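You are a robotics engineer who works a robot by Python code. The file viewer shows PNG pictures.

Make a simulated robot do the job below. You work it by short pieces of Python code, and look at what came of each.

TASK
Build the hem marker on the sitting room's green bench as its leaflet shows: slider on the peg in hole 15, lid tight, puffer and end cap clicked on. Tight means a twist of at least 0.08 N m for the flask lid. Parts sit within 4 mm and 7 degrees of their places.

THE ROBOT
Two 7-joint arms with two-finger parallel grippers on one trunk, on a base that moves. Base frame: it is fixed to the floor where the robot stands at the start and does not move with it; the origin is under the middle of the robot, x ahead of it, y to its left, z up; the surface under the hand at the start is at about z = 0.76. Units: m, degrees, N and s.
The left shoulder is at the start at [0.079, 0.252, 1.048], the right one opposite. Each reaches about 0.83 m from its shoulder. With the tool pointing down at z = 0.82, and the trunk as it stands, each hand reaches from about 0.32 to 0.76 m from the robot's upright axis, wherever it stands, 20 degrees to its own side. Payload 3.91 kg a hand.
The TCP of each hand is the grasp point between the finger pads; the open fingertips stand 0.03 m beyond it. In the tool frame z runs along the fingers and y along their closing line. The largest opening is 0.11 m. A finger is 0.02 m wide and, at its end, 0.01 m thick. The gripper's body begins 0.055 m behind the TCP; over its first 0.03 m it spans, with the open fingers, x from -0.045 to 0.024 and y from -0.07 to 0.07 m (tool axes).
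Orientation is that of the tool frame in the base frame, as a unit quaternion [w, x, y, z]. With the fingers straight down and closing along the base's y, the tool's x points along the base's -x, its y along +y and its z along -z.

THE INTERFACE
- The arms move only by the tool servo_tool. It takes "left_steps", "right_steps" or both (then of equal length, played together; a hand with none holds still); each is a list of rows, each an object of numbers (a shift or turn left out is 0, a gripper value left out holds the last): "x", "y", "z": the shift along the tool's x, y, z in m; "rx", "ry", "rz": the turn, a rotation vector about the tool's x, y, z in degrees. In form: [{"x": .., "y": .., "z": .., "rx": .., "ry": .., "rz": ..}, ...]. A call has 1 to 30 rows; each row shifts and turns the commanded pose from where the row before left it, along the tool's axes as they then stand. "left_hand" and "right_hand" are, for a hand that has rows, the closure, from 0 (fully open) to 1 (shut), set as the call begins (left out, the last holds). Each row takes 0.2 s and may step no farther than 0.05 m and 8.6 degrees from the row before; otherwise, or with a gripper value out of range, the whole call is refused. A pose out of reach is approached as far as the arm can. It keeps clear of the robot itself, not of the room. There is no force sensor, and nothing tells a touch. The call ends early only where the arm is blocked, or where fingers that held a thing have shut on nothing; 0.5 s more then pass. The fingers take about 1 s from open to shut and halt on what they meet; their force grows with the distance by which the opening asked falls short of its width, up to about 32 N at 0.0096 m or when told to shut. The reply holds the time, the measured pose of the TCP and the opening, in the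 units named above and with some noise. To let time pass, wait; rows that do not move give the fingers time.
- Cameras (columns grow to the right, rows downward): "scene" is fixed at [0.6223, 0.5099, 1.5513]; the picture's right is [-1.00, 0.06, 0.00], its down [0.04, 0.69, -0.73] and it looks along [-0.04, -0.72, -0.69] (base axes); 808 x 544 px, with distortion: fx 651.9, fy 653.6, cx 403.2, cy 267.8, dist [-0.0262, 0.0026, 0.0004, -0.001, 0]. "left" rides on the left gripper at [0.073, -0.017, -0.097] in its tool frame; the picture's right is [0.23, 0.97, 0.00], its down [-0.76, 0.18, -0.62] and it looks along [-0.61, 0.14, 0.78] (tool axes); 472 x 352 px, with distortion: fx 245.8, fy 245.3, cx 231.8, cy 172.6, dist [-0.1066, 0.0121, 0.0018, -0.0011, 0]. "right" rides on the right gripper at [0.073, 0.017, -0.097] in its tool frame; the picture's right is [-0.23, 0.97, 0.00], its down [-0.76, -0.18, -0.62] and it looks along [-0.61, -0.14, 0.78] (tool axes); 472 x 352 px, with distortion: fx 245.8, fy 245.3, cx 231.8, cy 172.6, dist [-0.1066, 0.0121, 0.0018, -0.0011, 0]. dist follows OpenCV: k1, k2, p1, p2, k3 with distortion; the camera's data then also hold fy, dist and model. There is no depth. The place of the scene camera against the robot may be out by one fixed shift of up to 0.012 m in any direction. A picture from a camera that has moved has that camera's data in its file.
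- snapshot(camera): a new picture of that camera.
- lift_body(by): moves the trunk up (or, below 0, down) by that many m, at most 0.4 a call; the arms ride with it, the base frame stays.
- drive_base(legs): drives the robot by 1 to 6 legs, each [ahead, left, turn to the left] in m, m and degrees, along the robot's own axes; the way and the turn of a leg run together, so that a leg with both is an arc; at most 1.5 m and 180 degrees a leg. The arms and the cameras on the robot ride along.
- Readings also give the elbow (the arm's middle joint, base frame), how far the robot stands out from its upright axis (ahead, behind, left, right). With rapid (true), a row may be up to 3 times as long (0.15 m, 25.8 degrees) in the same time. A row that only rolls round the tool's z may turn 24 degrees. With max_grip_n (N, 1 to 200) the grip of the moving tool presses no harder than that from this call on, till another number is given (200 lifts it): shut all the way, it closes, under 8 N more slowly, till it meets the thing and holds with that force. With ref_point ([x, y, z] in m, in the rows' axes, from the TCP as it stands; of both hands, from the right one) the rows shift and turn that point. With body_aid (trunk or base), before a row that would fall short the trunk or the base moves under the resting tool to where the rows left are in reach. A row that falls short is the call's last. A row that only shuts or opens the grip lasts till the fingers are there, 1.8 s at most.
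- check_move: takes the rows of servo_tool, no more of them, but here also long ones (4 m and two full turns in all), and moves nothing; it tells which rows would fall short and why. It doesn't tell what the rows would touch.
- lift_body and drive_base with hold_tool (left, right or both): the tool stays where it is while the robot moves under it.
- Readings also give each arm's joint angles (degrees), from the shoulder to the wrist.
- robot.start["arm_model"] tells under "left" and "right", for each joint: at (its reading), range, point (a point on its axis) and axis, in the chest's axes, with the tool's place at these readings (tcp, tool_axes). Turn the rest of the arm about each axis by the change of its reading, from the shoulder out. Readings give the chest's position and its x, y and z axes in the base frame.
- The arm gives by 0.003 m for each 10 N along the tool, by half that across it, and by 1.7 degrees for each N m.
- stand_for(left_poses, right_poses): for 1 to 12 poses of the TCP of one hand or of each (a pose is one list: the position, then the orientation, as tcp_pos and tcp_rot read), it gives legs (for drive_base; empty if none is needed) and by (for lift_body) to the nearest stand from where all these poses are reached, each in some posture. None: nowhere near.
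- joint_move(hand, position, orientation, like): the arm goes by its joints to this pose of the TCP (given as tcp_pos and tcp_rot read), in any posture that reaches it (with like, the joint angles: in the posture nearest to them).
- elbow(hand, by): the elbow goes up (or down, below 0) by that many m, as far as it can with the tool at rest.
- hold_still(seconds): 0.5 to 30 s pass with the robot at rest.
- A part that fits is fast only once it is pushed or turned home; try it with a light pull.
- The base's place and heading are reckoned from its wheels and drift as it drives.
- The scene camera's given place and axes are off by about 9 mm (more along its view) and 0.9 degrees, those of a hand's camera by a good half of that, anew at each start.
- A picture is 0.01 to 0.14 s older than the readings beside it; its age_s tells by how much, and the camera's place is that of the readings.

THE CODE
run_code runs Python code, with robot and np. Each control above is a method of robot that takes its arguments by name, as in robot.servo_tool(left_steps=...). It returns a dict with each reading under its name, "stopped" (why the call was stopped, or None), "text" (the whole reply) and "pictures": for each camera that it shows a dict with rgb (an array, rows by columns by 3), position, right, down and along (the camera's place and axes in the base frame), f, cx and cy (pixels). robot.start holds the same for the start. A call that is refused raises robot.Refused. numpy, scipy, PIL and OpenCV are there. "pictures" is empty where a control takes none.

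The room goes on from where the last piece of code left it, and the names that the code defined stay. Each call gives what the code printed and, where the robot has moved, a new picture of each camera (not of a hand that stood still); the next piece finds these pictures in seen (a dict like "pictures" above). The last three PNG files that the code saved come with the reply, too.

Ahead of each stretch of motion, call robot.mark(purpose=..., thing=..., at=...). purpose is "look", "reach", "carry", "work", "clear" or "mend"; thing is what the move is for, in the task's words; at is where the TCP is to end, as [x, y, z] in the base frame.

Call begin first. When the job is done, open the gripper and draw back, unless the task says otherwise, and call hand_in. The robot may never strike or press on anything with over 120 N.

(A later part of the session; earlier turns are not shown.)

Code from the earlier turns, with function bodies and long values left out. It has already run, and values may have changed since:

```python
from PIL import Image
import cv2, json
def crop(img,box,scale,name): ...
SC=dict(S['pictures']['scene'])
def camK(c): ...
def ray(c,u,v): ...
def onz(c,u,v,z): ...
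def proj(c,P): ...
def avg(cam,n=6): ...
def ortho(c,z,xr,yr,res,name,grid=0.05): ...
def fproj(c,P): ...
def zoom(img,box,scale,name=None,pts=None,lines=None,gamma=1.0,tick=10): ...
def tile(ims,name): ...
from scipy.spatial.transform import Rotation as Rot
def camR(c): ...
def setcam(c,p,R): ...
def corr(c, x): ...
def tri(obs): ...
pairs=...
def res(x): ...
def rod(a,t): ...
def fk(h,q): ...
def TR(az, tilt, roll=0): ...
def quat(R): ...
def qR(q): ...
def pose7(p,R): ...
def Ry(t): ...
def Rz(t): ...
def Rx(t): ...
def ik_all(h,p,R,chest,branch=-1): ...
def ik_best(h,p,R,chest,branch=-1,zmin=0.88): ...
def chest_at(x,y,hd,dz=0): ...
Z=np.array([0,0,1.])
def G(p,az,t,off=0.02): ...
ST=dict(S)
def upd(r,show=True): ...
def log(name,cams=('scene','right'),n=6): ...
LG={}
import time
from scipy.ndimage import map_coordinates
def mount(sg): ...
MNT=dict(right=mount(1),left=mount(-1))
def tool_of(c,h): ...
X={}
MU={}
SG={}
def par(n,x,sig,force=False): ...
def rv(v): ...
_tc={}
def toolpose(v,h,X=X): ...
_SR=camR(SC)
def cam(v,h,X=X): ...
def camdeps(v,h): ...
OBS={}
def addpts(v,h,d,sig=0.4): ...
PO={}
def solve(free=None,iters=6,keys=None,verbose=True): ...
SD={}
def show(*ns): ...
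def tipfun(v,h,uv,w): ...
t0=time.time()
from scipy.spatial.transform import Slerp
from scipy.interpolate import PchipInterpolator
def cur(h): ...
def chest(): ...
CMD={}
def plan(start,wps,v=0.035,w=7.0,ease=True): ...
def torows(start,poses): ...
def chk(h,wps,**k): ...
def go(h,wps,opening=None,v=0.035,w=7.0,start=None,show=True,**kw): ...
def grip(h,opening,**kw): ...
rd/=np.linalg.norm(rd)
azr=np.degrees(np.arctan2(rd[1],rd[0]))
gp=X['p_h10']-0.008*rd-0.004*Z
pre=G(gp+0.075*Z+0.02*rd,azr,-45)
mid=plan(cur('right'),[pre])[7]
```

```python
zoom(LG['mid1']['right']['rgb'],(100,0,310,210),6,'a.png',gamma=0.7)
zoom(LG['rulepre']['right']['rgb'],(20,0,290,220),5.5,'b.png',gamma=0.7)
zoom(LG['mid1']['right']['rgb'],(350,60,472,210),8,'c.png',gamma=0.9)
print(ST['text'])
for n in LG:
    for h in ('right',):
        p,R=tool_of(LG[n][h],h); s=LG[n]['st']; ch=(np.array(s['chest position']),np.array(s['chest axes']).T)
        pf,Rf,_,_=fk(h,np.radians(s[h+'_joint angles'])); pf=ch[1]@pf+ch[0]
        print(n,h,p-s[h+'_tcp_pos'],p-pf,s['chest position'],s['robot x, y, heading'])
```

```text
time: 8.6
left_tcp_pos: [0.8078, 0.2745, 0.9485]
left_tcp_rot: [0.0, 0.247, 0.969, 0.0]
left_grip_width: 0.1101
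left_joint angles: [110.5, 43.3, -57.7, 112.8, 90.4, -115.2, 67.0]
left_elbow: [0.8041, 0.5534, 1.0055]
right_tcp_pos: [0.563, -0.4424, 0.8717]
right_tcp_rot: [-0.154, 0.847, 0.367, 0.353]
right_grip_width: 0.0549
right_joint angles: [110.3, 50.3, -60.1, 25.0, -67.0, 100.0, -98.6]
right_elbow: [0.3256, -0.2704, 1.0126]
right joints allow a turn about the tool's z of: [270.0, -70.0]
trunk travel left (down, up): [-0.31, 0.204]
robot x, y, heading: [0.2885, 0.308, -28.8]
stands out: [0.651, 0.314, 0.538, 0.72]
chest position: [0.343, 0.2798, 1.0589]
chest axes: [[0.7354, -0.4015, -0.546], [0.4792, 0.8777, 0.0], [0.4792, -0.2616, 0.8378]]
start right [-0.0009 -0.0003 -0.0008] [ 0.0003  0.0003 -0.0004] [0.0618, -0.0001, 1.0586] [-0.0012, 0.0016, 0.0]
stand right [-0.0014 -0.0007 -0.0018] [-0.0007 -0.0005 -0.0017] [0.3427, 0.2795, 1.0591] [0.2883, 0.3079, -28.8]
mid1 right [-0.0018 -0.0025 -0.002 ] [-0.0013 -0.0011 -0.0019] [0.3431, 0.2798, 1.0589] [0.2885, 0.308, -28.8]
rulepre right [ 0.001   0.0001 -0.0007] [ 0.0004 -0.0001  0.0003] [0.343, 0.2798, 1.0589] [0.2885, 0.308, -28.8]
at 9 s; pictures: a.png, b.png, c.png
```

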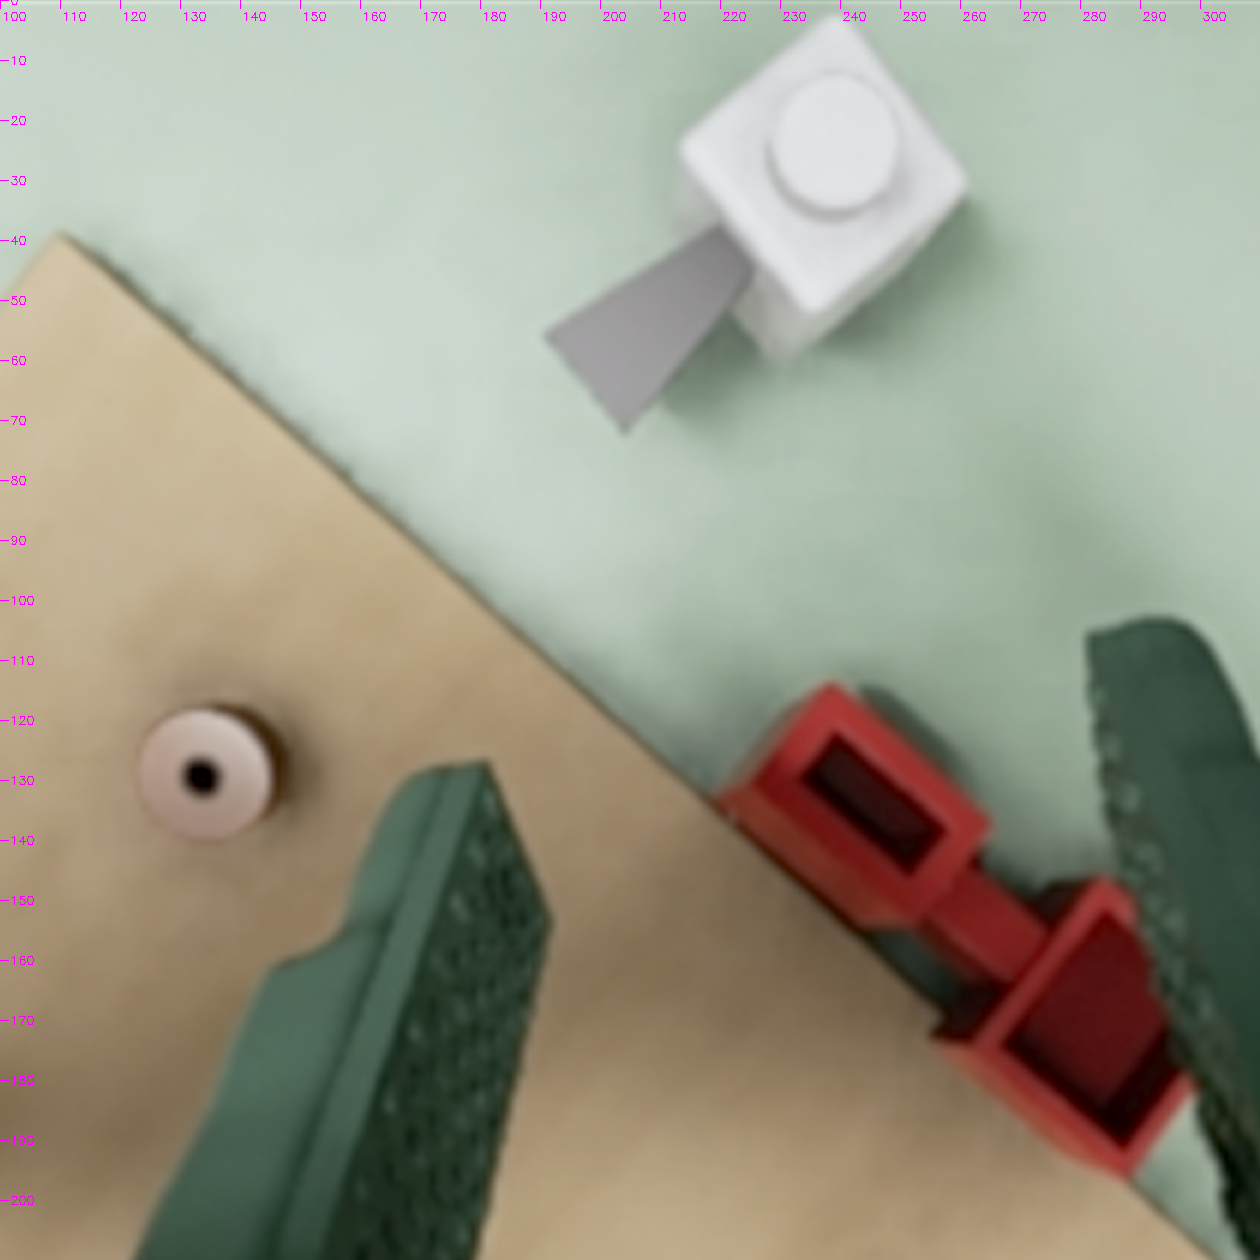

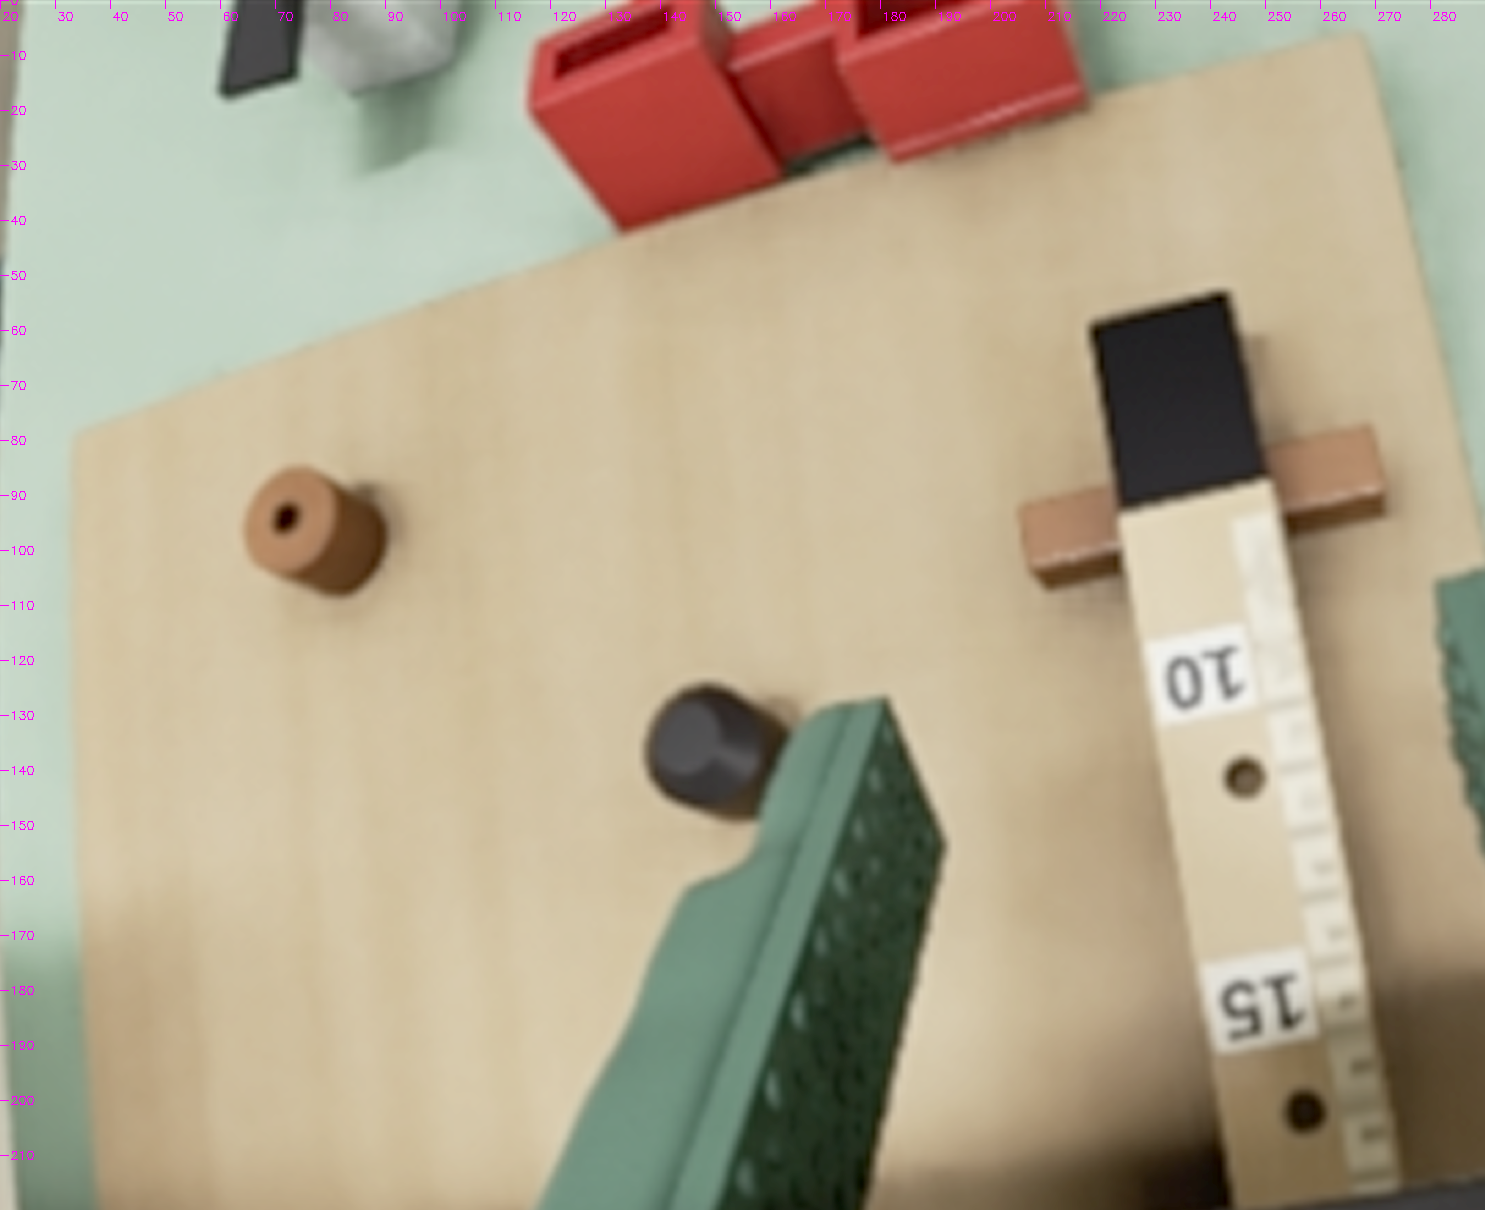

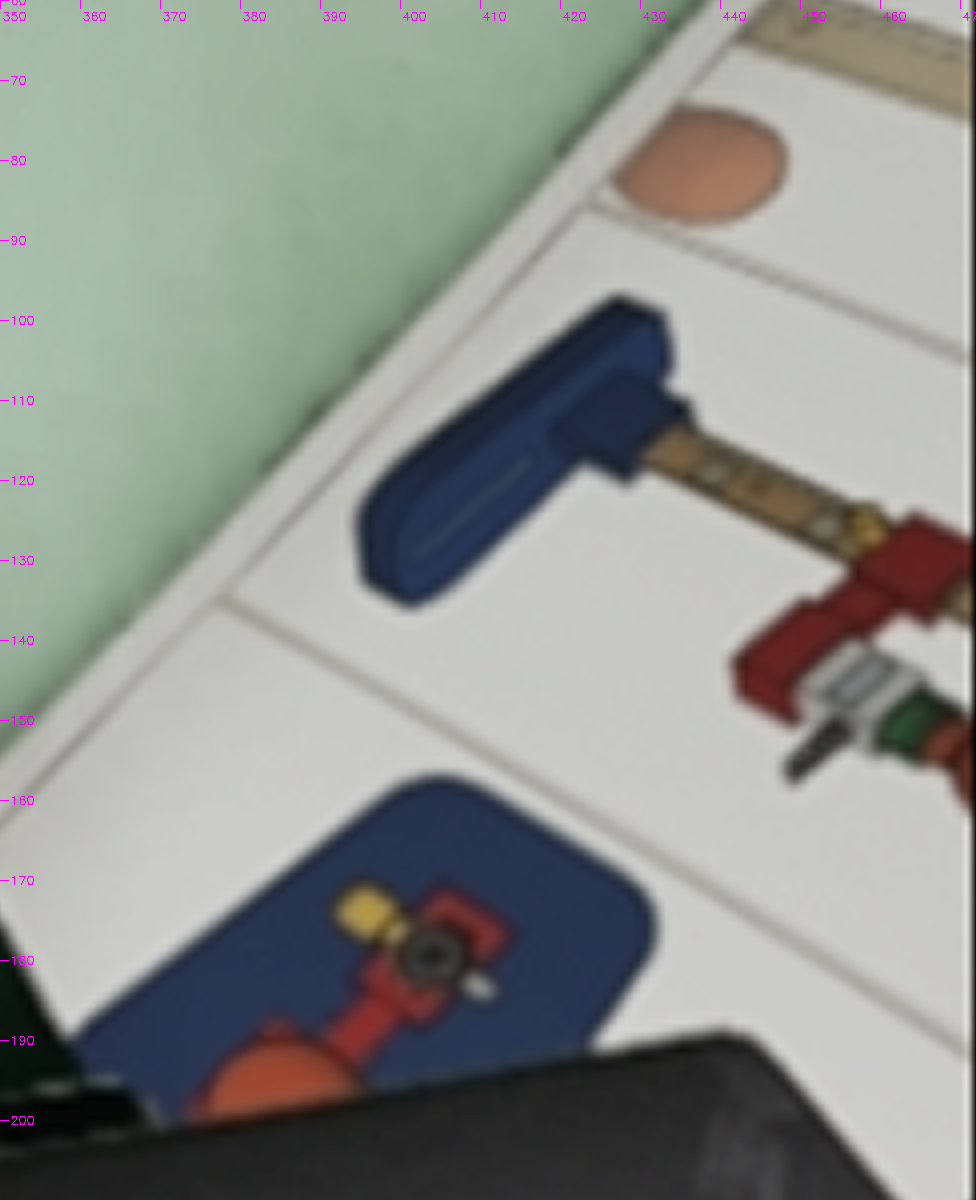

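```python
def fuse(c,s,h):
    p,R=tool_of(c,h); ch=(np.array(s['chest position']),np.array(s['chest axes']).T)
    pf,Rf,_,_=fk(h,np.radians(s[h+'_joint angles'])); pf=ch[1]@pf+ch[0]; Rf=ch[1]@Rf
    return (p+pf+s[h+'_tcp_pos'])/3,Rot.from_matrix([R,Rf,qR(s[h+'_tcp_rot'])]).mean().as_matrix()
def cur(h): return fuse(robot.snapshot(camera=h)['pictures'][h],ST,h)
_tc.clear()
def toolpose(v,h,X=X):
    if (v,h) not in _tc:
        _tc[v,h]=fuse(LG[v][h],LG[v]['st'],h); par('v_'+v+h,np.zeros(6),[.0005]*3+[.0015]*3,True)
    p,R=_tc[v,h]; x=X['v_'+v+h]; p=p+x[:3]; R=rv(x[3:])@R
    if v=='start':
        d=X['drift']; Rd=Rz(d[2]); p=Rd@p+[d[0],d[1],0]; R=Rd@R
    return p,R
for v in LG:
    for h in ('left','right'):
        if h in LG[v]: toolpose(v,h)
I3=np.eye(3)
class Geo:
    def __init__(s,cp): s.P=[];s.T=[];s.sol=[];s.cp=cp
    def seg(s,a,b,n=7):
        a=np.array(a,float);b=np.array(b,float); t=np.linspace(.16,.84,n)[:,None] if n<12 else np.linspace(.03,.97,n)[:,None]
        s.P.append(a+t*(b-a)); s.T.append(np.tile((b-a)/(np.linalg.norm(b-a)+1e-12),(n,1)))
    def poly(s,ps,n=7):
        for a,b in zip(ps,list(ps[1:])+[ps[0]]): s.seg(a,b,n)
    def rect(s,cx,wx,wy,z,n=7): s.poly([(cx+a*wx/2,b*wy/2,z) for a,b in((-1,-1),(1,-1),(1,1),(-1,1))],n)
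    def box(s,cx,wx,wy,z0,z1,hole=None,nz=7,bottom=True,top=True):
        if bottom: s.rect(cx,wx,wy,z0)
        if top: s.rect(cx,wx,wy,z1)
        for a in(-1,1):
            for b in(-1,1): s.seg((cx+a*wx/2,b*wy/2,z0),(cx+a*wx/2,b*wy/2,z1),nz)
        s.solid((cx,0,(z0+z1)/2),(wx/2,wy/2,(z1-z0)/2),hole)
        if hole: s.rect(cx,hole[0],hole[1],z1)
    def solid(s,c,h,hole=None):
        def f(Q):
            d=(np.abs(Q-c)-h).max(-1)
            if hole: d=np.maximum(d,-np.maximum((np.abs(Q[...,:2]-c[:2])-np.array(hole[:2])/2).max(-1),hole[2]-Q[...,2]))
            return d
        s.sol.append(f)
    def circ(s,c,ax,r,n=20):
        e1,e2=I3[(ax+1)%3],I3[(ax+2)%3]; t=np.linspace(0,2*np.pi,n,endpoint=False)[:,None]
        s.P.append(np.array(c)+r*(np.cos(t)*e1+np.sin(t)*e2)); s.T.append(-np.sin(t)*e1+np.cos(t)*e2)
    def cone(s,r0,z0,r1,z1,c0=True,c1=True,cx=0,n=6):
        c=np.array([cx,0,0.])
        if c0: s.circ(c+z0*Z,2,r0,24)
        if c1: s.circ(c+z1*Z,2,r1,24)
        q=s.cp-c; rho=np.hypot(q[0],q[1]); a=np.arctan2(q[1],q[0]); k=(r0+(r1-r0)/(z1-z0)*(q[2]-z0))/rho
        for sg in(-1,1):
            t=a+sg*np.arccos(np.clip(k,-1,1)); e=np.array([np.cos(t),np.sin(t),0])*(abs(k)<1)
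            s.seg(c+r0*e+z0*Z,c+r1*e+z1*Z,n)
        s.sol.append(lambda Q:np.maximum(np.hypot(Q[...,0]-cx,Q[...,1])-(r0+(r1-r0)/(z1-z0)*(Q[...,2]-z0)),np.abs(Q[...,2]-(z0+z1)/2)-abs(z1-z0)/2))
    def ball(s,z,r,n=40):
        c=z*Z; q=s.cp-c; d=np.linalg.norm(q); q=q/d; e1=np.cross(q,Z); e1/=np.linalg.norm(e1); e2=np.cross(q,e1); t=np.linspace(0,2*np.pi,n,endpoint=False)[:,None]
        s.P.append(c+q*r*r/d+r*np.sqrt(1-(r/d)**2)*(np.cos(t)*e1+np.sin(t)*e2)); s.T.append(-np.sin(t)*e1+np.cos(t)*e2)
        s.sol.append(lambda Q:np.linalg.norm(Q-c,axis=-1)-r)
def m_rule(g,d):
    w,t,sh,h10,hr,L=d
    g.box(0,w,t,0,sh); g.box(0,w,t,sh,L,nz=60,bottom=False)
    for i in range(4): g.circ((0,-t/2,h10+0.05*i),1,hr,12)
def m_foot(g,d):
    hx,hy,bx,by,bh=d; g.box(0,bx,by,-bh,0,(hx,hy,-bh))
def m_slider(g,d):
    sx,sy,sh,hx,hy,px,pw,pi_,z0,z1,bw,b0,b1=d
    g.box(0,sx,sy,0,sh,(hx,hy,-1)); g.box(px,pw,pw,z0,z1,(pi_,pi_,z0+0.003))
    for y in(-bw/2,bw/2):
        for z in(b0,b1): g.seg((sx/2,y,z),(px-pw/2,y,z))
    g.solid(((sx/2+px-pw/2)/2,0,(b0+b1)/2),((px-pw/2-sx/2)/2+0.001,bw/2,(b1-b0)/2))
def m_flask(g,d):
    w,h,nr,nh,nl,nw,nz,nw0,nz0=d
    g.box(0,w,w,0,h); g.cone(nr,h,nr,h+nh)
    g.seg((w/2,nw0/2,nz0),(nl,nw/2,nz)); g.seg((w/2,-nw0/2,nz0),(nl,-nw/2,nz)); g.seg((nl,-nw/2,nz),(nl,nw/2,nz)); g.solid(((nl+w/2)/2,0,nz-0.002),((nl-w/2)/2,nw/2,0.002))
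def m_board(g,d):
    a,b=d; g.seg((0,0,0),(a,0,0),40); g.seg((0,0,0),(0,b,0),30); g.seg((0,b,0),(a,b,0),40)
def m_ring(g,d): g.cone(d[0],0,d[0],d[1]); g.circ((0,0,d[1]),2,d[2],12)
def m_cap(g,d): g.cone(d[0],0,d[0],d[1]); g.cone(d[0],d[1],d[2],d[3],c0=False,n=3)
def m_lid(g,d): g.cone(d[0],0,d[0],d[1]); g.cone(d[2],d[1],d[2],d[3])
MOD=dict(rule=m_rule,foot=m_foot,slider=m_slider,flask=m_flask,board=m_board,ring=m_ring,cap=m_cap,lid=m_lid)
INST={}
def inst(n,model,p,R,sig=(.02,.02,.02,.2,.2,.2),frame=None):
    INST[n]=dict(model=model,p=np.array(p,float),R=np.array(R),frame=frame); par('o_'+n,np.zeros(6),sig,True)
def local(n):
    i=INST[n]; x=X['o_'+n]; return i['p']+x[:3],rv(x[3:])@i['R']
def opose(n,v=None):
    p,R=local(n); f=INST[n]['frame']
    if f is None: return p,R
    fp,fR=toolpose(v,f) if f in('left','right') else opose(f,v)
    return fp+fR@p,fR@R
def odeps(n,v):
    f=INST[n]['frame']
    return ['o_'+n]+([] if f is None else ['v_'+v+f] if f in('left','right') else odeps(f,v))
def geo(n,v,c):
    p,R=opose(n,v); m=INST[n]['model']; g=Geo(R.T@(c['position']-p)); MOD[m](g,X['d_'+m]); return g,p,R
def visible(W,v,h,occ):
    c=cam(v,h); d=c['position']-W; L=np.linalg.norm(d,axis=1,keepdims=True); d/=L
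    t=np.r_[np.arange(0.0006,0.03,0.0006),np.arange(0.03,0.3,0.002)]
    Q=W[:,None]+np.minimum(t[None,:],L-0.005)[...,None]*d[:,None]; ok=np.ones(len(W),bool)
    for o in occ:
        g,p,R=geo(o,v,c); q=(Q-p)@R
        for f in g.sol: ok&=f(q).min(1)>-0.00012
    for hh in('left','right'):
        if hh in LG[v]:
            p,R=toolpose(v,hh); q=(Q-p)@R; w=LG[v]['st'][hh+'_grip_width']/2; x,y,z=q[...,0],np.abs(q[...,1]),q[...,2]
            ok&=~((np.abs(x)<0.0115+0.03*(0.03-z))&(y>w-0.0012)&(y<w+np.where(z>0.008,0.010,0.018))&(z<0.031)&(z>-0.06)).any(1)
            ok&=~((x<0.027)&(x>-0.045)&(y<0.072)&(z<-0.054)&(z>-0.25)).any(1)
    uv=fproj(c,W); H_,W_=c['rgb'].shape[:2]; q=W-c['position']
    ok&=(uv[:,0]>3)&(uv[:,0]<W_-4)&(uv[:,1]>3)&(uv[:,1]<H_-4)&(q@c['along']>0.55*np.linalg.norm(q,axis=1))
    if h=='scene' and v!='start': ok&=~HEAD(uv,v)
    return ok
HEAD=lambda uv,v:(uv[:,0]>325+(uv[:,1]-120)*0.467)
EP={}
def edges(n,v,h,occ=(),rng=2.5,sig=0.6,thr=6,sel=None):
    c=cam(v,h); g,p,R=geo(n,v,c); Pl=np.vstack(g.P); W=Pl@R.T+p; Tn=np.vstack(g.T)@R.T
    gid=np.concatenate([np.full(len(a),i) for i,a in enumerate(g.P)])
    ok=visible(W,v,h,set(occ)|{n})
    if sel is not None: ok&=sel(Pl)
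    ix=np.where(ok)[0]; uv=fproj(c,W[ix]); t=fproj(c,W[ix]+1e-4*Tn[ix])-uv; t/=np.linalg.norm(t,axis=1,keepdims=True)+1e-12; nr=np.c_[-t[:,1],t[:,0]]
    if len(ix)==0: OBS.pop(('e',n,v,h),None); return
    s=np.arange(-rng-0.5,rng+0.51,0.125); im=(c['rgb']/255.)**0.9*255
    Q=uv[:,None,None]+s[None,:,None,None]*nr[:,None,None]+np.array([-.7,0,.7])[None,None,:,None]*t[:,None,None]
    pr=np.stack([map_coordinates(im[...,k],[Q[...,1],Q[...,0]],order=3,mode='nearest').mean(-1) for k in range(3)],-1)
    gr=np.linalg.norm(pr[:,8:]-pr[:,:-8],axis=-1); s=s[4:-4]
    pk=np.zeros_like(gr); pk[:,1:-1]=np.where((gr[:,1:-1]>=gr[:,:-2])&(gr[:,1:-1]>gr[:,2:]),gr[:,1:-1],0)
    j=(pk*np.exp(-.5*(s/(rng*0.7))**2)).argmax(1); a=np.arange(len(j)); good=pk[a,j]>thr
    E=uv+s[j][:,None]*nr
    # drop samples whose found edge is nearer to another, parallel model edge
    D=E[:,None]-uv[None]; dn=np.abs((D*nr[None]).sum(-1)); dt=np.abs((D*t[None]).sum(-1))
    other=(gid[ix][:,None]!=gid[ix][None])&(np.abs(t@t.T)>0.9)&(dt<2.5)&(dn<np.maximum(np.abs(s[j])[:,None],1.0))
    good&=~other.any(1)
    ix,nr,E=ix[good],nr[good],E[good]; w=np.clip(pk[a,j][good]/25,0.3,1)/sig
    def f():
        c=cam(v,h); g,p,R=geo(n,v,c); return ((fproj(c,np.vstack(g.P)[ix]@R.T+p)-E)*nr).sum(1)*w
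    OBS['e',n,v,h]=(camdeps(v,h)+odeps(n,v)+['d_'+INST[n]['model']],f,1.0); EP[n,v,h]=E
def overlay(v,h,ns,box=None,scale=None,name=None,gamma=0.7,pad=12,size=700):
    c=cam(v,h); pts=[]
    for n in ns:
        g,p,R=geo(n,v,c); W=np.vstack(g.P)@R.T+p; pts.append(fproj(c,W[visible(W,v,h,ns)]))
    if box is None:
        q=pts[0]; box=(int(q[:,0].min()-pad),int(q[:,1].min()-pad),int(q[:,0].max()+pad),int(q[:,1].max()+pad))
    scale=scale or size/max(box[2]-box[0],box[3]-box[1])
    im=zoom(c['rgb'],box,scale,gamma=gamma,tick=10 if scale>4 else 20)
    for q,col in zip(pts,[(0,255,255),(255,255,0),(255,0,255),(0,255,0),(255,128,0),(255,255,255)]*2):
        for u in q: cv2.circle(im,(int((u[0]-box[0])*scale*16),int((u[1]-box[1])*scale*16)),20,col,-1,cv2.LINE_AA,4)
    if name: Image.fromarray(im).save(name)
    return im
def rms():
    print('; '.join('%s/%s/%s %d %.2f'%(k[1],k[2],k[3][0],len(r),np.median(np.abs(r))*0.6) for k in OBS if k[0]=='e' for r in [OBS[k][1]()] if len(r)))
addpts('mid1','right',dict(bNL=(110,38.5),ring=(133.5,129.4),n1=(190.5,55.7),n2=(204.1,72.5),neck=(238.9,23.6),s1=(238.5,113.2),p3=(287.7,196.5),p1=(284,146)))
addpts('rulepre','right',dict(bNL=(33.2,79),bFL=(267.5,5.8),ring=(72,93.9),cap=(144.9,135.2),h10=(246.2,141.2),h15=(257.2,202),r3=(223.6,92.9),r2=(217.9,58.9),r1=(243.2,52.8),s2=(115.8,19.6)))
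addpts('start','scene',dict(r1=(368.3,232.3),r2=(377.3,238.2)))
OBS['p','tips2','right']=(['right','tip'],tipfun('mid1','right',np.array([(181.2,126.6),(192.2,153.5),(280.8,105.6),(283.5,136.5)]),0.0549))
solve(iters=15); show('scene','right','drift','tip',*[k for k in X if k.startswith('v_')],'p_bNL','p_h10','p_h15','p_r1','p_r2','p_so1','p_so2','p_so3','p_so4')
```

```text
scene [  1.9   5.7   1.2  -2.9  -9.7 -17.3] +- [3.5 3.3 3.8 3.1 3.3 3.4]
right [  0.1   2.1   6.5 -12.6  -6.4  -1.1] +- [0.4 0.7 1.  2.2 2.2 2.1]
drift [-4.7 -7.5 -2.8] +- [1.  1.6 2.5]
tip [ 9.6 29.3  0.2] +- [0.1 0.9 0.2]
v_startright [-0.  -0.   0.  -0.3  0.1  0.1] +- [0.5 0.5 0.4 1.4 1.4 1.5]
v_standright [-0.1 -0.1  0.3 -0.4 -0.2 -0.7] +- [0.4 0.5 0.4 1.3 1.4 1.3]
v_mid1right [ 0.2  0.   0.   0.1 -0.  -0.3] +- [0.4 0.4 0.4 1.4 1.4 1.3]
v_rulepreright [-0.   0.  -0.3 -0.6 -0.   0.4] +- [0.4 0.5 0.4 1.4 1.4 1.3]
v_startleft [0. 0. 0. 0. 0. 0.] +- [0. 0. 0. 0. 0. 0.]
v_standleft [0. 0. 0. 0. 0. 0.] +- [0. 0. 0. 0. 0. 0.]
p_bNL [ 499.5 -154.8  765.6] +- [0.6 0.6 1.1]
p_h10 [ 583.9 -422.8  788.3] +- [0.6 0.7 1.2]
p_h15 [ 550.2 -459.5  788.3] +- [0.7 0.8 1.3]
p_r1 [ 645.1 -373.2  788.9] +- [0.7 0.8 1.2]
p_r2 [ 628.9 -357.4  788.2] +- [0.6 0.7 1.2]
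p_so1 [729.6  17.6 813. ] +- [1.  0.7 1.5]
p_so2 [722.6  24.7 812.7] +- [1.  0.8 1.5]
p_so3 [705.7   7.4 813.3] +- [0.9 0.7 1.5]
p_so4 [712.7   0.5 813.7] +- [0.9 0.7 1.5]
at 9 s; pictures: none, as the robot has not moved
```

```python
P_=lambda n:X['p_'+n].copy()
def unit(v): return v/np.linalg.norm(v)
def frame(x,z): z=unit(z); x=unit(x-(x@z)*z); return np.stack([x,np.cross(z,x),z],1)
rd=P_('h20')-P_('h10'); rd[2]=0; rd=unit(rd)
inst('rule','rule',(P_('r1')+P_('r2'))/2-0.004*Z,frame(np.cross(-Z,rd),rd)); par('d_rule',[.022,.008,.032,.078,.003,.32],[.002,.002,.003,.003,.001,1e-4])
inst('foot','foot',sum(P_('so%d'%i) for i in(1,2,3,4))/4,frame(P_('so3')-P_('so2'),Z),sig=(.02,.02,.02,.001,.001,.2)); par('d_foot',[.024,.010,.040,.026,.034],.003)
sx_=unit(P_('p3')-P_('p2')+P_('p4')-P_('p1')+2*(P_('p1')+P_('p2')-P_('s1')-P_('s2'))); sz_=unit(np.cross(sx_,P_('p1')-P_('p2')+P_('p4')-P_('p3'))); Rs_=frame(sx_,sz_)
o_=(P_('s1')+P_('s2'))/2+0.017*sx_-0.03*sz_
print([(k,Rs_.T@(P_(k)-o_)) for k in('s1','s2','p1','p2','p3','p4')])
inst('slider','slider',o_,Rs_); par('d_slider',[.034,.020,.030,.024,.010,.061,.037,.031,.002,.024,.010,.002,.022],.003)
zt=P_('bNL')[2]-0.004
inst('flask','flask',np.r_[P_('neck')[:2],zt],frame(P_('n1')+P_('n2')-2*P_('neck'),Z),sig=(.02,.02,.02,.001,.001,.2)); par('d_flask',[.028,.048,.008,.010,.043,.018,.037,.008,.039],.003)
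inst('board','board',P_('bNL'),frame(np.cross(P_('bFL')-P_('bNL'),Z),Z),sig=(.02,.02,.02,.001,.001,.2)); par('d_board',[.40,.288],[1e-4,.005])
inst('ring','ring',np.r_[P_('ring')[:2],zt+.004],I3,sig=(.02,.02,.02,.001,.001,1e-4)); par('d_ring',[.0105,.016,.003],.003)
inst('cap','cap',np.r_[P_('cap')[:2],zt+.004],I3,sig=(.02,.02,.02,.001,.001,1e-4)); par('d_cap',[.010,.014,.006,.019],.003)
ALL=['rule','foot','slider','flask','board','ring','cap']
VW=[('start','scene'),('start','right'),('stand','right'),('mid1','right'),('rulepre','right')]
t0=time.time()
for rng in (2.5,1.5):
    for v,h in VW:
        for n in ALL: edges(n,v,h,occ=ALL,rng=rng)
    solve(iters=4)
print(time.time()-t0); rms(); show('right','scene','tip',*['d_'+n for n in ALL])
for n in ALL: p,R=opose(n); print(n,p,np.degrees(np.arctan2(R[1,0],R[0,0])),R[:,2])
tile([overlay('start','scene',['slider','flask']),overlay('mid1','right',['slider','flask'])],'a.png')
tile([overlay('start','right',['slider','flask']),overlay('rulepre','right',['slider','flask'])],'b.png')
tile([overlay('start','scene',['foot'],size=500),overlay('stand','right',['foot'],size=500),overlay('rulepre','right',['rule'],size=900)],'c.png')
```

```text
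[('s1', array([-0.0171,  0.0103,  0.0298])), ('s2', array([-0.0169, -0.0103,  0.0302])), ('p1', array([0.0426, 0.0191, 0.0277])), ('p2', array([ 0.0427, -0.0189,  0.0279])), ('p3', array([ 0.0798, -0.0189,  0.0321])), ('p4', array([0.0791, 0.0187, 0.0323]))]
5.877664804458618
rule/start/s 265 0.09; foot/start/s 86 0.13; slider/start/s 171 0.13; flask/start/s 95 0.29; board/start/s 92 0.13; ring/start/s 42 0.11; cap/start/s 33 0.09; rule/start/r 98 0.11; foot/start/r 10 0.26; slider/start/r 161 0.25; flask/start/r 95 0.20; board/start/r 58 0.27; ring/start/r 43 0.09; cap/start/r 28 0.08; rule/stand/r 127 0.12; foot/stand/r 70 0.08; slider/stand/r 33 0.12; flask/stand/r 104 0.25; board/stand/r 42 0.26; ring/stand/r 46 0.12; cap/stand/r 40 0.09; slider/mid1/r 162 0.13; flask/mid1/r 93 0.22; board/mid1/r 43 0.27; ring/mid1/r 42 0.19; rule/rulepre/r 74 0.20; slider/rulepre/r 108 0.24; flask/rulepre/r 27 0.45; board/rulepre/r 54 0.14; ring/rulepre/r 50 0.13; cap/rulepre/r 35 0.06
right [ -0.1   2.    6.6 -12.   -5.6  -2. ] +- [0.2 0.6 1.  1.3 1.3 1.7]
scene [ -1.9   6.3   3.8  -2.5  -6.4 -22. ] +- [2.  1.7 2.3 1.5 1.9 1.9]
tip [ 9.6 29.5  0.3] +- [0.1 0.8 0.2]
d_rule [ 23.9  10.1  33.2  78.6   2.8 320. ] +- [0.2 0.2 0.3 0.3 0.1 0.1]
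d_foot [24.3 10.2 39.1 25.6 34.3] +- [0.3 0.3 0.4 0.3 0.6]
d_slider [35.6 21.5 31.3 24.3  9.9 59.5 37.5 28.5 -1.9 20.  12.1 -0.2 21. ] +- [0.2 0.2 0.3 0.2 0.2 0.2 0.2 0.4 0.5 0.4 0.3 0.4 0.3]
d_flask [29.  48.7  7.9 10.2 44.  19.4 36.9  7.6 42.2] +- [0.1 0.4 0.1 0.3 0.2 0.5 0.4 0.5 0.6]
d_board [400.  288.2] +- [0.1 0.6]
d_ring [10.6 14.9  2.9] +- [0.1 0.3 0.1]
d_cap [10.7 13.2  5.9 18.4] +- [0.1 0.4 0.2 0.4]
rule [ 0.6375 -0.365   0.7831] 137.3465301036578 [-0.6776 -0.7355 -0.0005]
foot [0.7172 0.0128 0.813 ] -134.19567189650368 [-0.  0.  1.]
slider [ 0.6238 -0.2527  0.7619] -40.947353048891976 [0.1268 0.1979 0.972 ]
flask [ 0.6172 -0.156   0.7604] -140.21046657623532 [-0.0002 -0.0004  1.    ]
board [ 0.4992 -0.1547  0.766 ] -132.67170057420628 [-0.0001 -0.0004  1.    ]
ring [ 0.5206 -0.2416  0.7673] 1.4642400999421169e-08 [-0. -0.  1.]
cap [ 0.5366 -0.3433  0.7679] 6.53534519895963e-09 [-0. -0.  1.]
at 9 s; pictures: a.png, b.png, c.png
```

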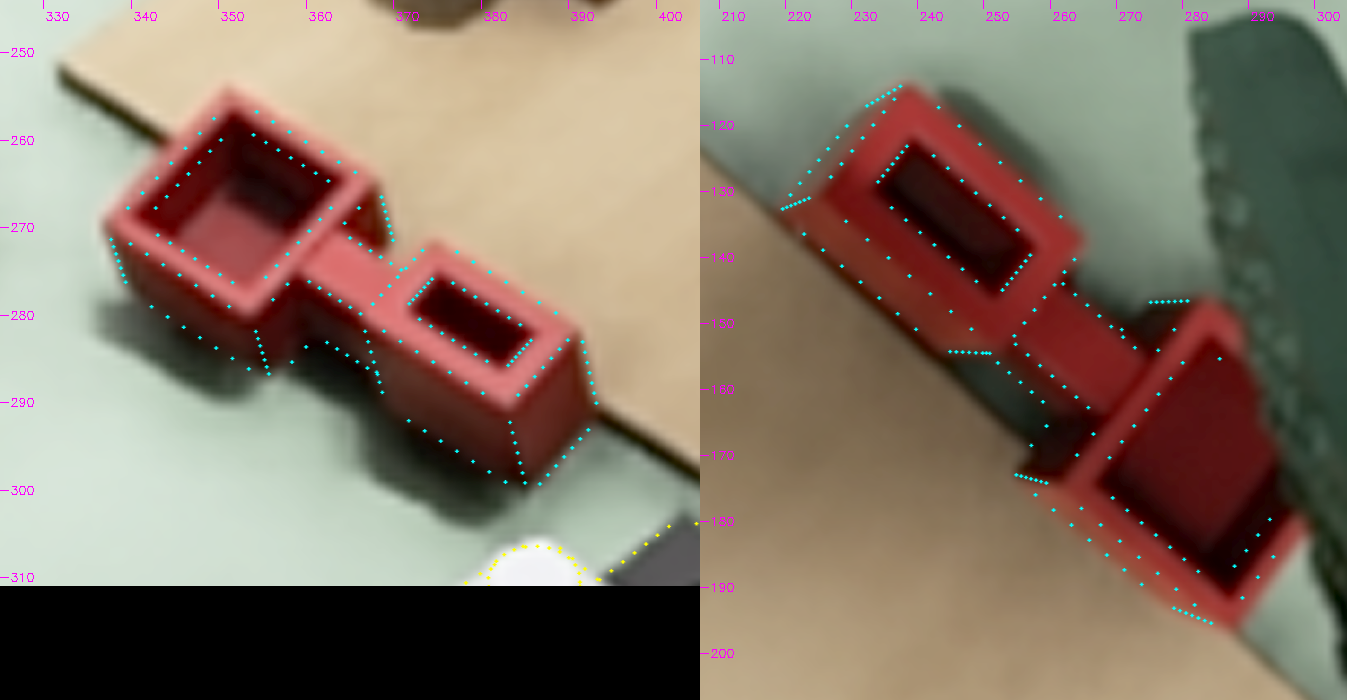

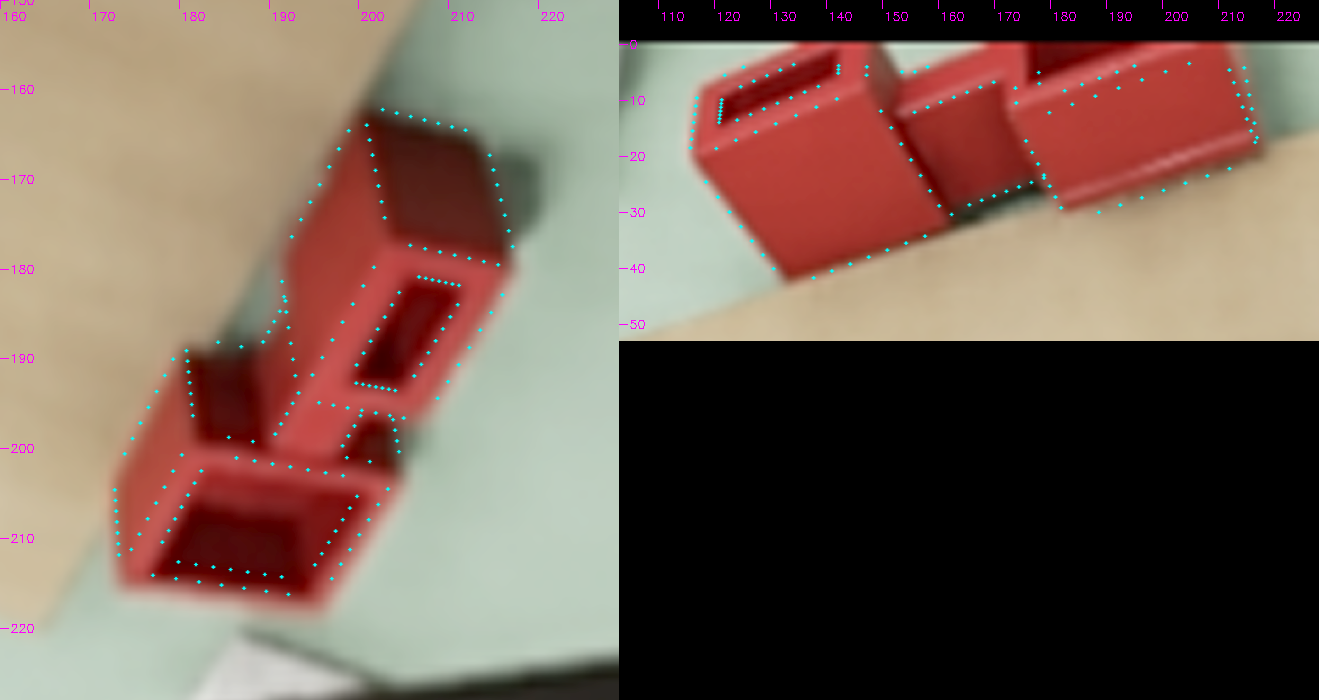

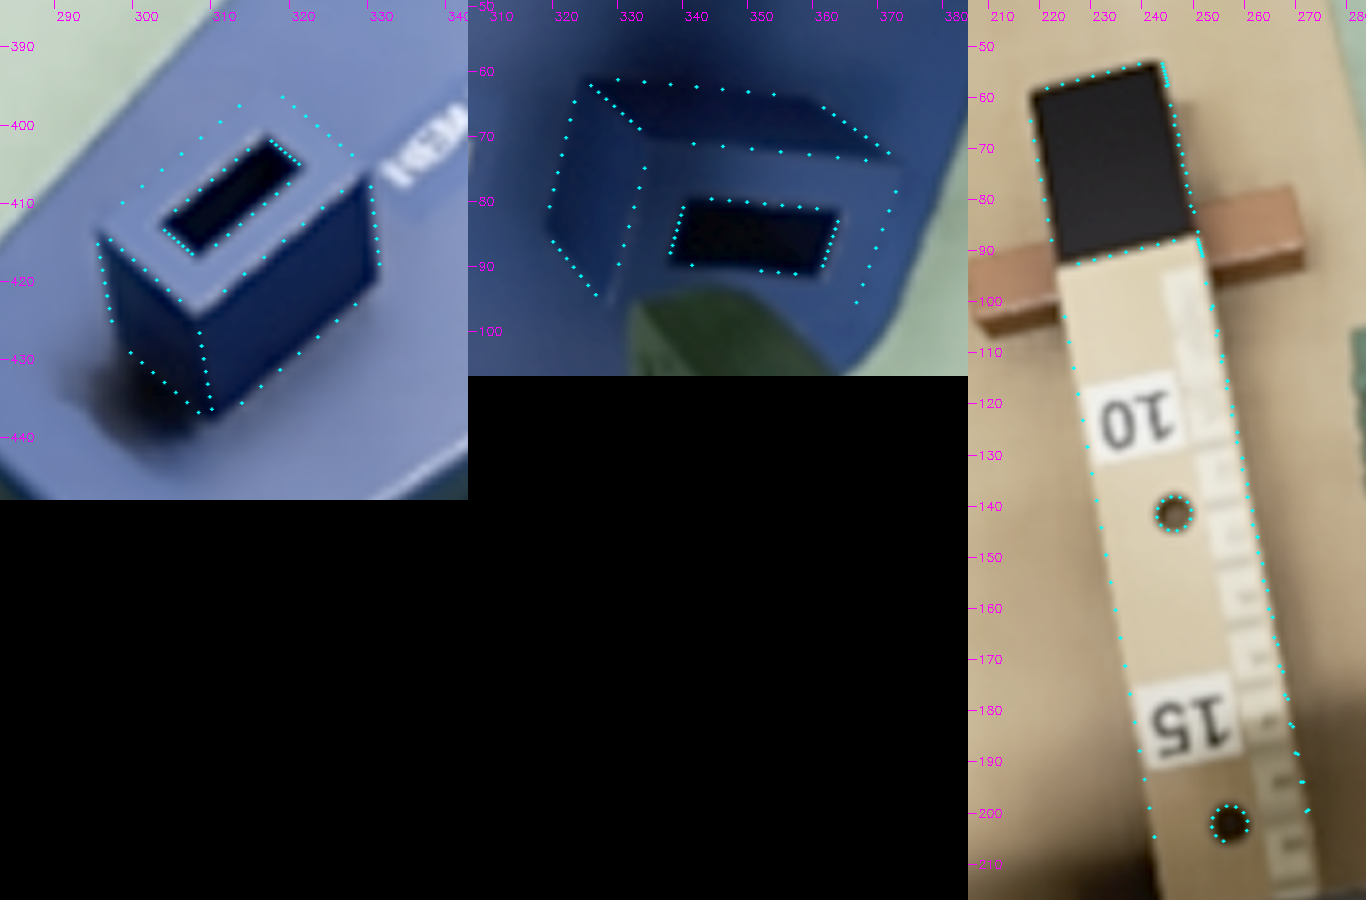

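```python
sx_=unit(P_('p3')-P_('p2')+P_('p4')-P_('p1')); sz_=unit(np.cross(sx_,P_('p1')-P_('p2')+P_('p4')-P_('p3'))); Rs_=frame(sx_,sz_)
o_=(P_('s1')+P_('s2'))/2+0.0175*sx_-0.031*sz_
print([(k,Rs_.T@(P_(k)-o_)) for k in('s1','s2','p1','p2','p3','p4')])
inst('slider','slider',o_,Rs_); par('d_slider',[.0355,.0215,.031,.0243,.010,.061,.038,.030,.0,.022,.012,.001,.020],.003,True)
for rng in (2.0,1.5,1.2):
    for v,h in VW:
        for n in ALL: edges(n,v,h,occ=ALL,rng=rng,sig=1.2 if n in('board','flask') else 0.6)
    solve(iters=4)
rms(); show('right','scene','tip',*['d_'+n for n in ALL],*[k for k in X if k.startswith('v_')])
def info(*ns,v=None):
    for n in ns: p,R=opose(n,v); print(n,np.round(p*1000,1),'yaw %.2f'%np.degrees(np.arctan2(R[1,0],R[0,0])),'z',R[:,2],'y',R[:,1])
info(*ALL)
tile([overlay('start','scene',['slider','flask']),overlay('mid1','right',['slider','flask'])],'a.png')
tile([overlay('start','right',['slider','flask']),overlay('rulepre','right',['slider','flask'])],'b.png')
p,R=opose('rule'); rd=R[:,2]; azr=np.degrees(np.arctan2(rd[1],rd[0])); gp=p+0.068*rd
gr=G(gp,azr,-45,0.019); print(gr[0]); chk('right',[gr]); print(ik_best('right',*gr,chest(),1))
```

```text
[('s1', array([-0.0178,  0.0103,  0.0307])), ('s2', array([-0.0172, -0.0103,  0.0313])), ('p1', array([0.0412, 0.0195, 0.0215])), ('p2', array([ 0.0416, -0.0187,  0.0218])), ('p3', array([ 0.079 , -0.0183,  0.0215])), ('p4', array([0.0781, 0.0191, 0.0218]))]
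rule/start/s 261 0.07; foot/start/s 85 0.14; slider/start/s 185 0.09; flask/start/s 95 0.16; board/start/s 91 0.06; ring/start/s 42 0.07; cap/start/s 33 0.07; rule/start/r 98 0.08; foot/start/r 10 0.22; slider/start/r 168 0.19; flask/start/r 97 0.09; board/start/r 55 0.08; ring/start/r 43 0.07; cap/start/r 26 0.06; rule/stand/r 126 0.08; foot/stand/r 70 0.07; slider/stand/r 34 0.19; flask/stand/r 101 0.13; board/stand/r 40 0.16; ring/stand/r 46 0.13; cap/stand/r 42 0.09; slider/mid1/r 168 0.12; flask/mid1/r 92 0.11; board/mid1/r 43 0.16; ring/mid1/r 42 0.19; rule/rulepre/r 72 0.19; slider/rulepre/r 103 0.24; flask/rulepre/r 26 0.18; board/rulepre/r 55 0.07; ring/rulepre/r 50 0.18; cap/rulepre/r 34 0.08
right [ -0.1   2.1   6.5 -12.1  -5.7  -0.8] +- [0.3 0.6 1.  1.4 1.5 1.8]
scene [ -0.7   5.9   3.5  -2.8  -7.4 -20. ] +- [2.2 2.  2.5 1.8 2.  2. ]
tip [ 9.6 29.4  0.3] +- [0.1 0.8 0.2]
d_rule [ 23.9  10.1  33.2  78.5   2.8 320. ] +- [0.2 0.2 0.3 0.3 0.1 0.1]
d_foot [24.3 10.2 39.1 25.6 34.3] +- [0.3 0.3 0.4 0.3 0.6]
d_slider [35.7 21.6 31.3 24.3  9.9 59.7 38.3 30.5 -0.  22.9 12.1 -0.3 20.8] +- [0.2 0.2 0.3 0.2 0.2 0.2 0.2 0.2 0.5 0.4 0.3 0.4 0.3]
d_flask [29.1 48.6  7.9 10.3 44.1 19.1 36.7  7.5 42.2] +- [0.2 0.6 0.2 0.5 0.3 0.9 0.7 0.9 1. ]
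d_board [400.  288.4] +- [0.1 0.7]
d_ring [10.6 14.9  2.9] +- [0.1 0.3 0.1]
d_cap [10.6 13.3  6.  18.5] +- [0.1 0.4 0.2 0.4]
v_startright [-0.  -0.   0.  -0.6  0.6  0.1] +- [0.5 0.5 0.4 1.2 1.3 1.5]
v_standright [-0.2 -0.   0.3 -0.6 -0.3 -0.2] +- [0.4 0.4 0.4 1.1 1.3 1.1]
v_mid1right [ 0.2  0.  -0.1  0.1 -0.4 -0.4] +- [0.3 0.3 0.3 1.4 1.3 1.1]
v_rulepreright [ 0.   0.  -0.2 -0.5  0.2 -0. ] +- [0.4 0.5 0.4 1.3 1.3 1.1]
v_startleft [0. 0. 0. 0. 0. 0.] +- [0. 0. 0. 0. 0. 0.]
v_standleft [0. 0. 0. 0. 0. 0.] +- [0. 0. 0. 0. 0. 0.]
rule [ 637.4 -365.1  783.1] yaw 137.29 z [-0.6783 -0.7348 -0.0016] y [ 0.0215 -0.0176 -0.9996]
foot [717.4  12.8 813.2] yaw -134.21 z [-0.  0.  1.] y [ 0.7168 -0.6973  0.    ]
slider [ 623.9 -252.9  761.9] yaw -40.88 z [0.1244 0.2037 0.9711] y [ 0.6433  0.7286 -0.2352]
flask [ 617.3 -156.1  760.5] yaw -140.34 z [-0.0001 -0.0001  1.    ] y [ 0.6382 -0.7699 -0.0001]
board [ 499.3 -154.5  766. ] yaw -132.73 z [-0.0001  0.      1.    ] y [ 0.7345 -0.6786  0.0001]
ring [ 520.6 -241.5  767.2] yaw -0.00 z [-0. -0.  1.] y [-0.  1.  0.]
cap [ 536.6 -343.2  767.7] yaw 0.00 z [-0. -0.  1.] y [-0.  1.  0.]
[ 0.5822 -0.4249  0.7964]
4 rows: every row is in reach
(np.float64(21.547024080772783), array([ 117.5778,   46.4806, -123.3552,   23.547 ,  -12.6794,   86.4786, -111.5373]), array([ 0.3443, -0.2634,  1.0078]))
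at 9 s; pictures: scene, a.png, b.png
```

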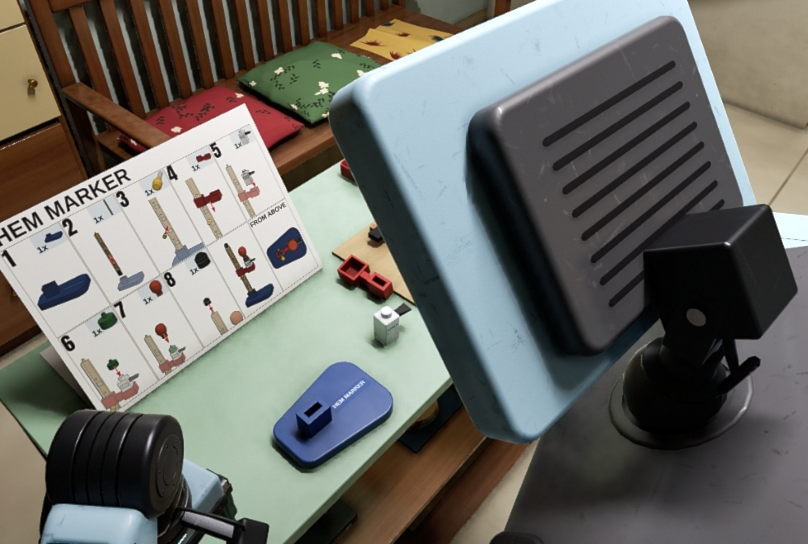

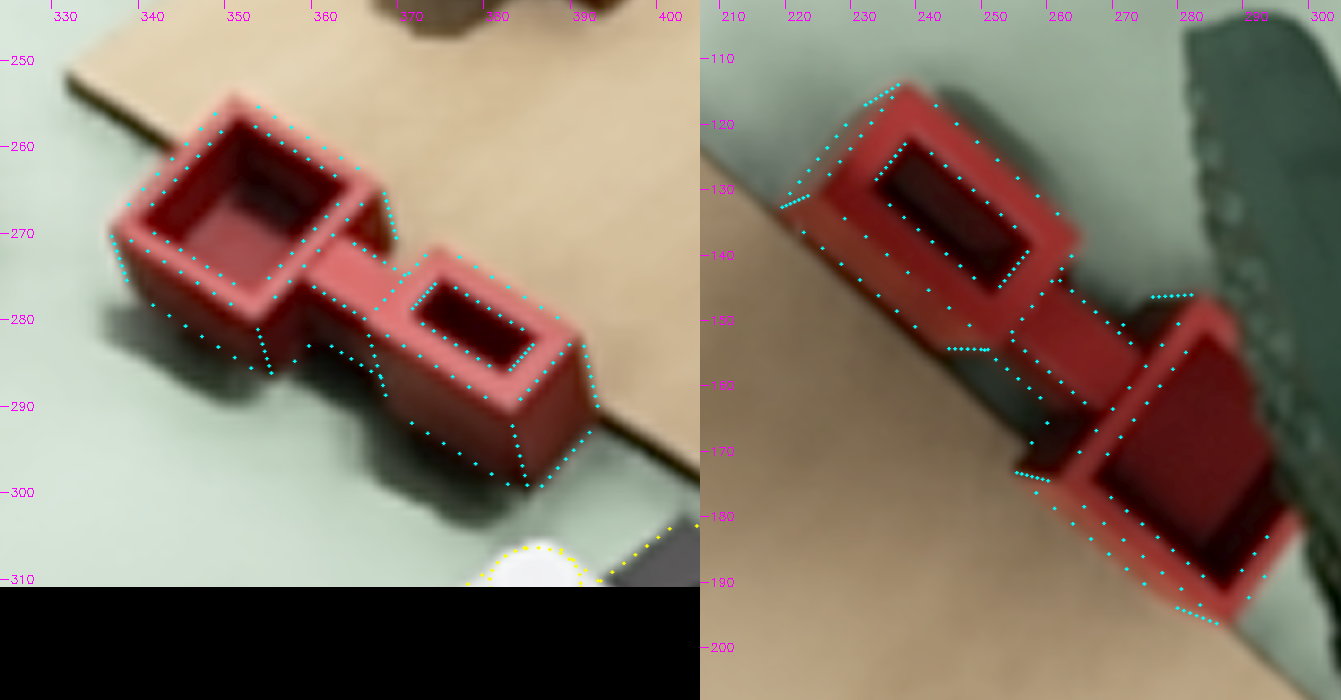

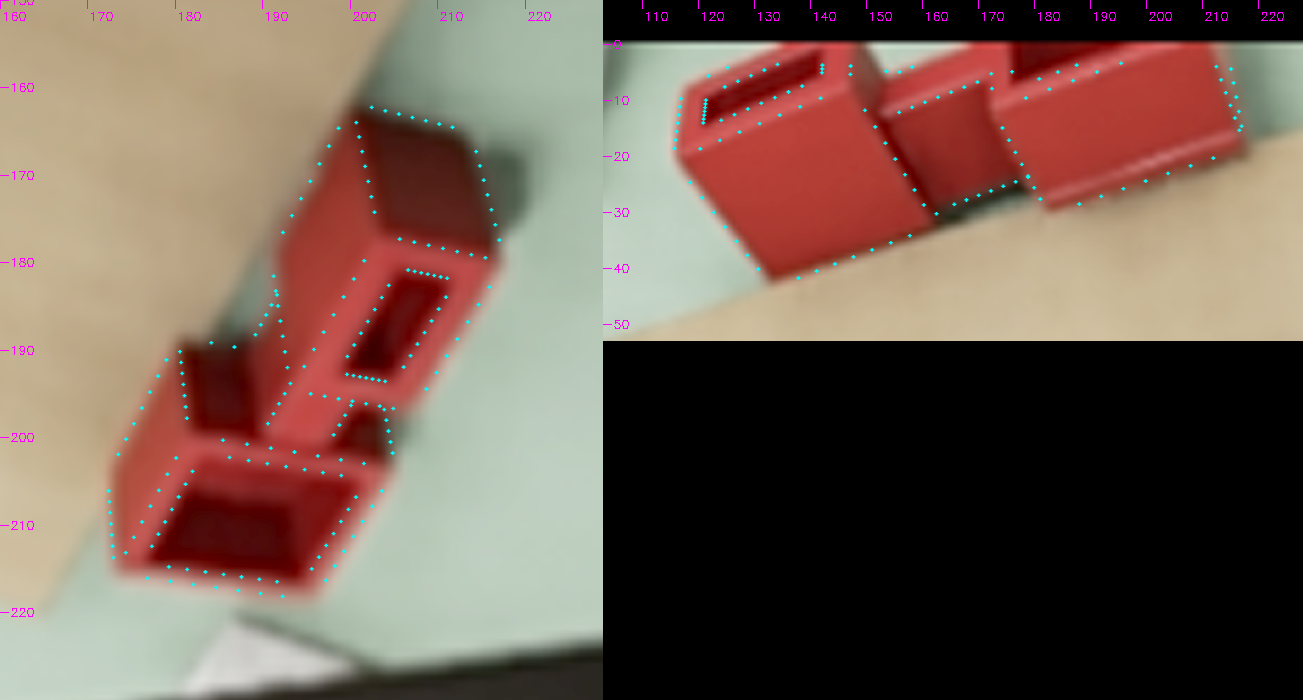

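```python
gr=G(gp+0.0005*Z,azr,-45,0.020)
go('right',[gr],v=0.025); e=log('rulegrasp',('right',))
for rng in (3,1.5):
    for n in ALL: edges(n,'rulegrasp','right',occ=ALL,rng=rng,sig=1.2 if n in('board','flask') else 0.6)
    solve(iters=3)
show('right','v_rulegraspright','d_rule'); info('rule')
def rel(n,v,h='right'):
    tp,tR=toolpose(v,h); p,R=opose(n,v); return tR.T@(p-tp),tR.T@R
p,R=rel('rule','rulegrasp'); print(p,p+0.068*R[:,2],'\n',R)
overlay('rulegrasp','right',ALL,box=(0,0,472,260),scale=3,name='a.png');
```

```text
{'time': 10.1, 'left_tcp_pos': [0.8077, 0.2744, 0.9485], 'left_grip_width': 0.1101, 'left_joint angles': [110.5, 43.3, -57.7, 112.8, 90.4, -115.2, 67.0], 'right_tcp_pos': [0.5827, -0.4246, 0.799], 'right_grip_width': 0.0549, 'right_joint angles': [102.5, 47.1, -59.1, 24.6, -65.5, 93.2, -102.1]}
  err mm [1.11 0.58 0.77] deg [ 0.2  -0.1  -0.33]
right [ -0.    2.1   6.6 -12.3  -5.9  -1.1] +- [0.2 0.6 0.9 1.3 1.3 1.7]
v_rulegraspright [-0.1  0.1 -0.2  0.2  0.4  0.5] +- [0.3 0.3 0.3 1.2 1.3 1. ]
d_rule [ 24.   10.   33.3  78.7   3.  320. ] +- [0.1 0.2 0.2 0.3 0.1 0.1]
rule [ 637.5 -365.1  783.2] yaw 137.29 z [-0.6783 -0.7348 -0.0011] y [ 0.0121 -0.0097 -0.9999]
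[ 0.0464 -0.0006  0.068 ] [-0.0016 -0.0003  0.0198] 
 [[-0.0156 -0.7087 -0.7053]
 [-0.9998  0.0169  0.0051]
 [ 0.0083  0.7053 -0.7089]]
at 10 s; pictures: scene, right, a.png
```

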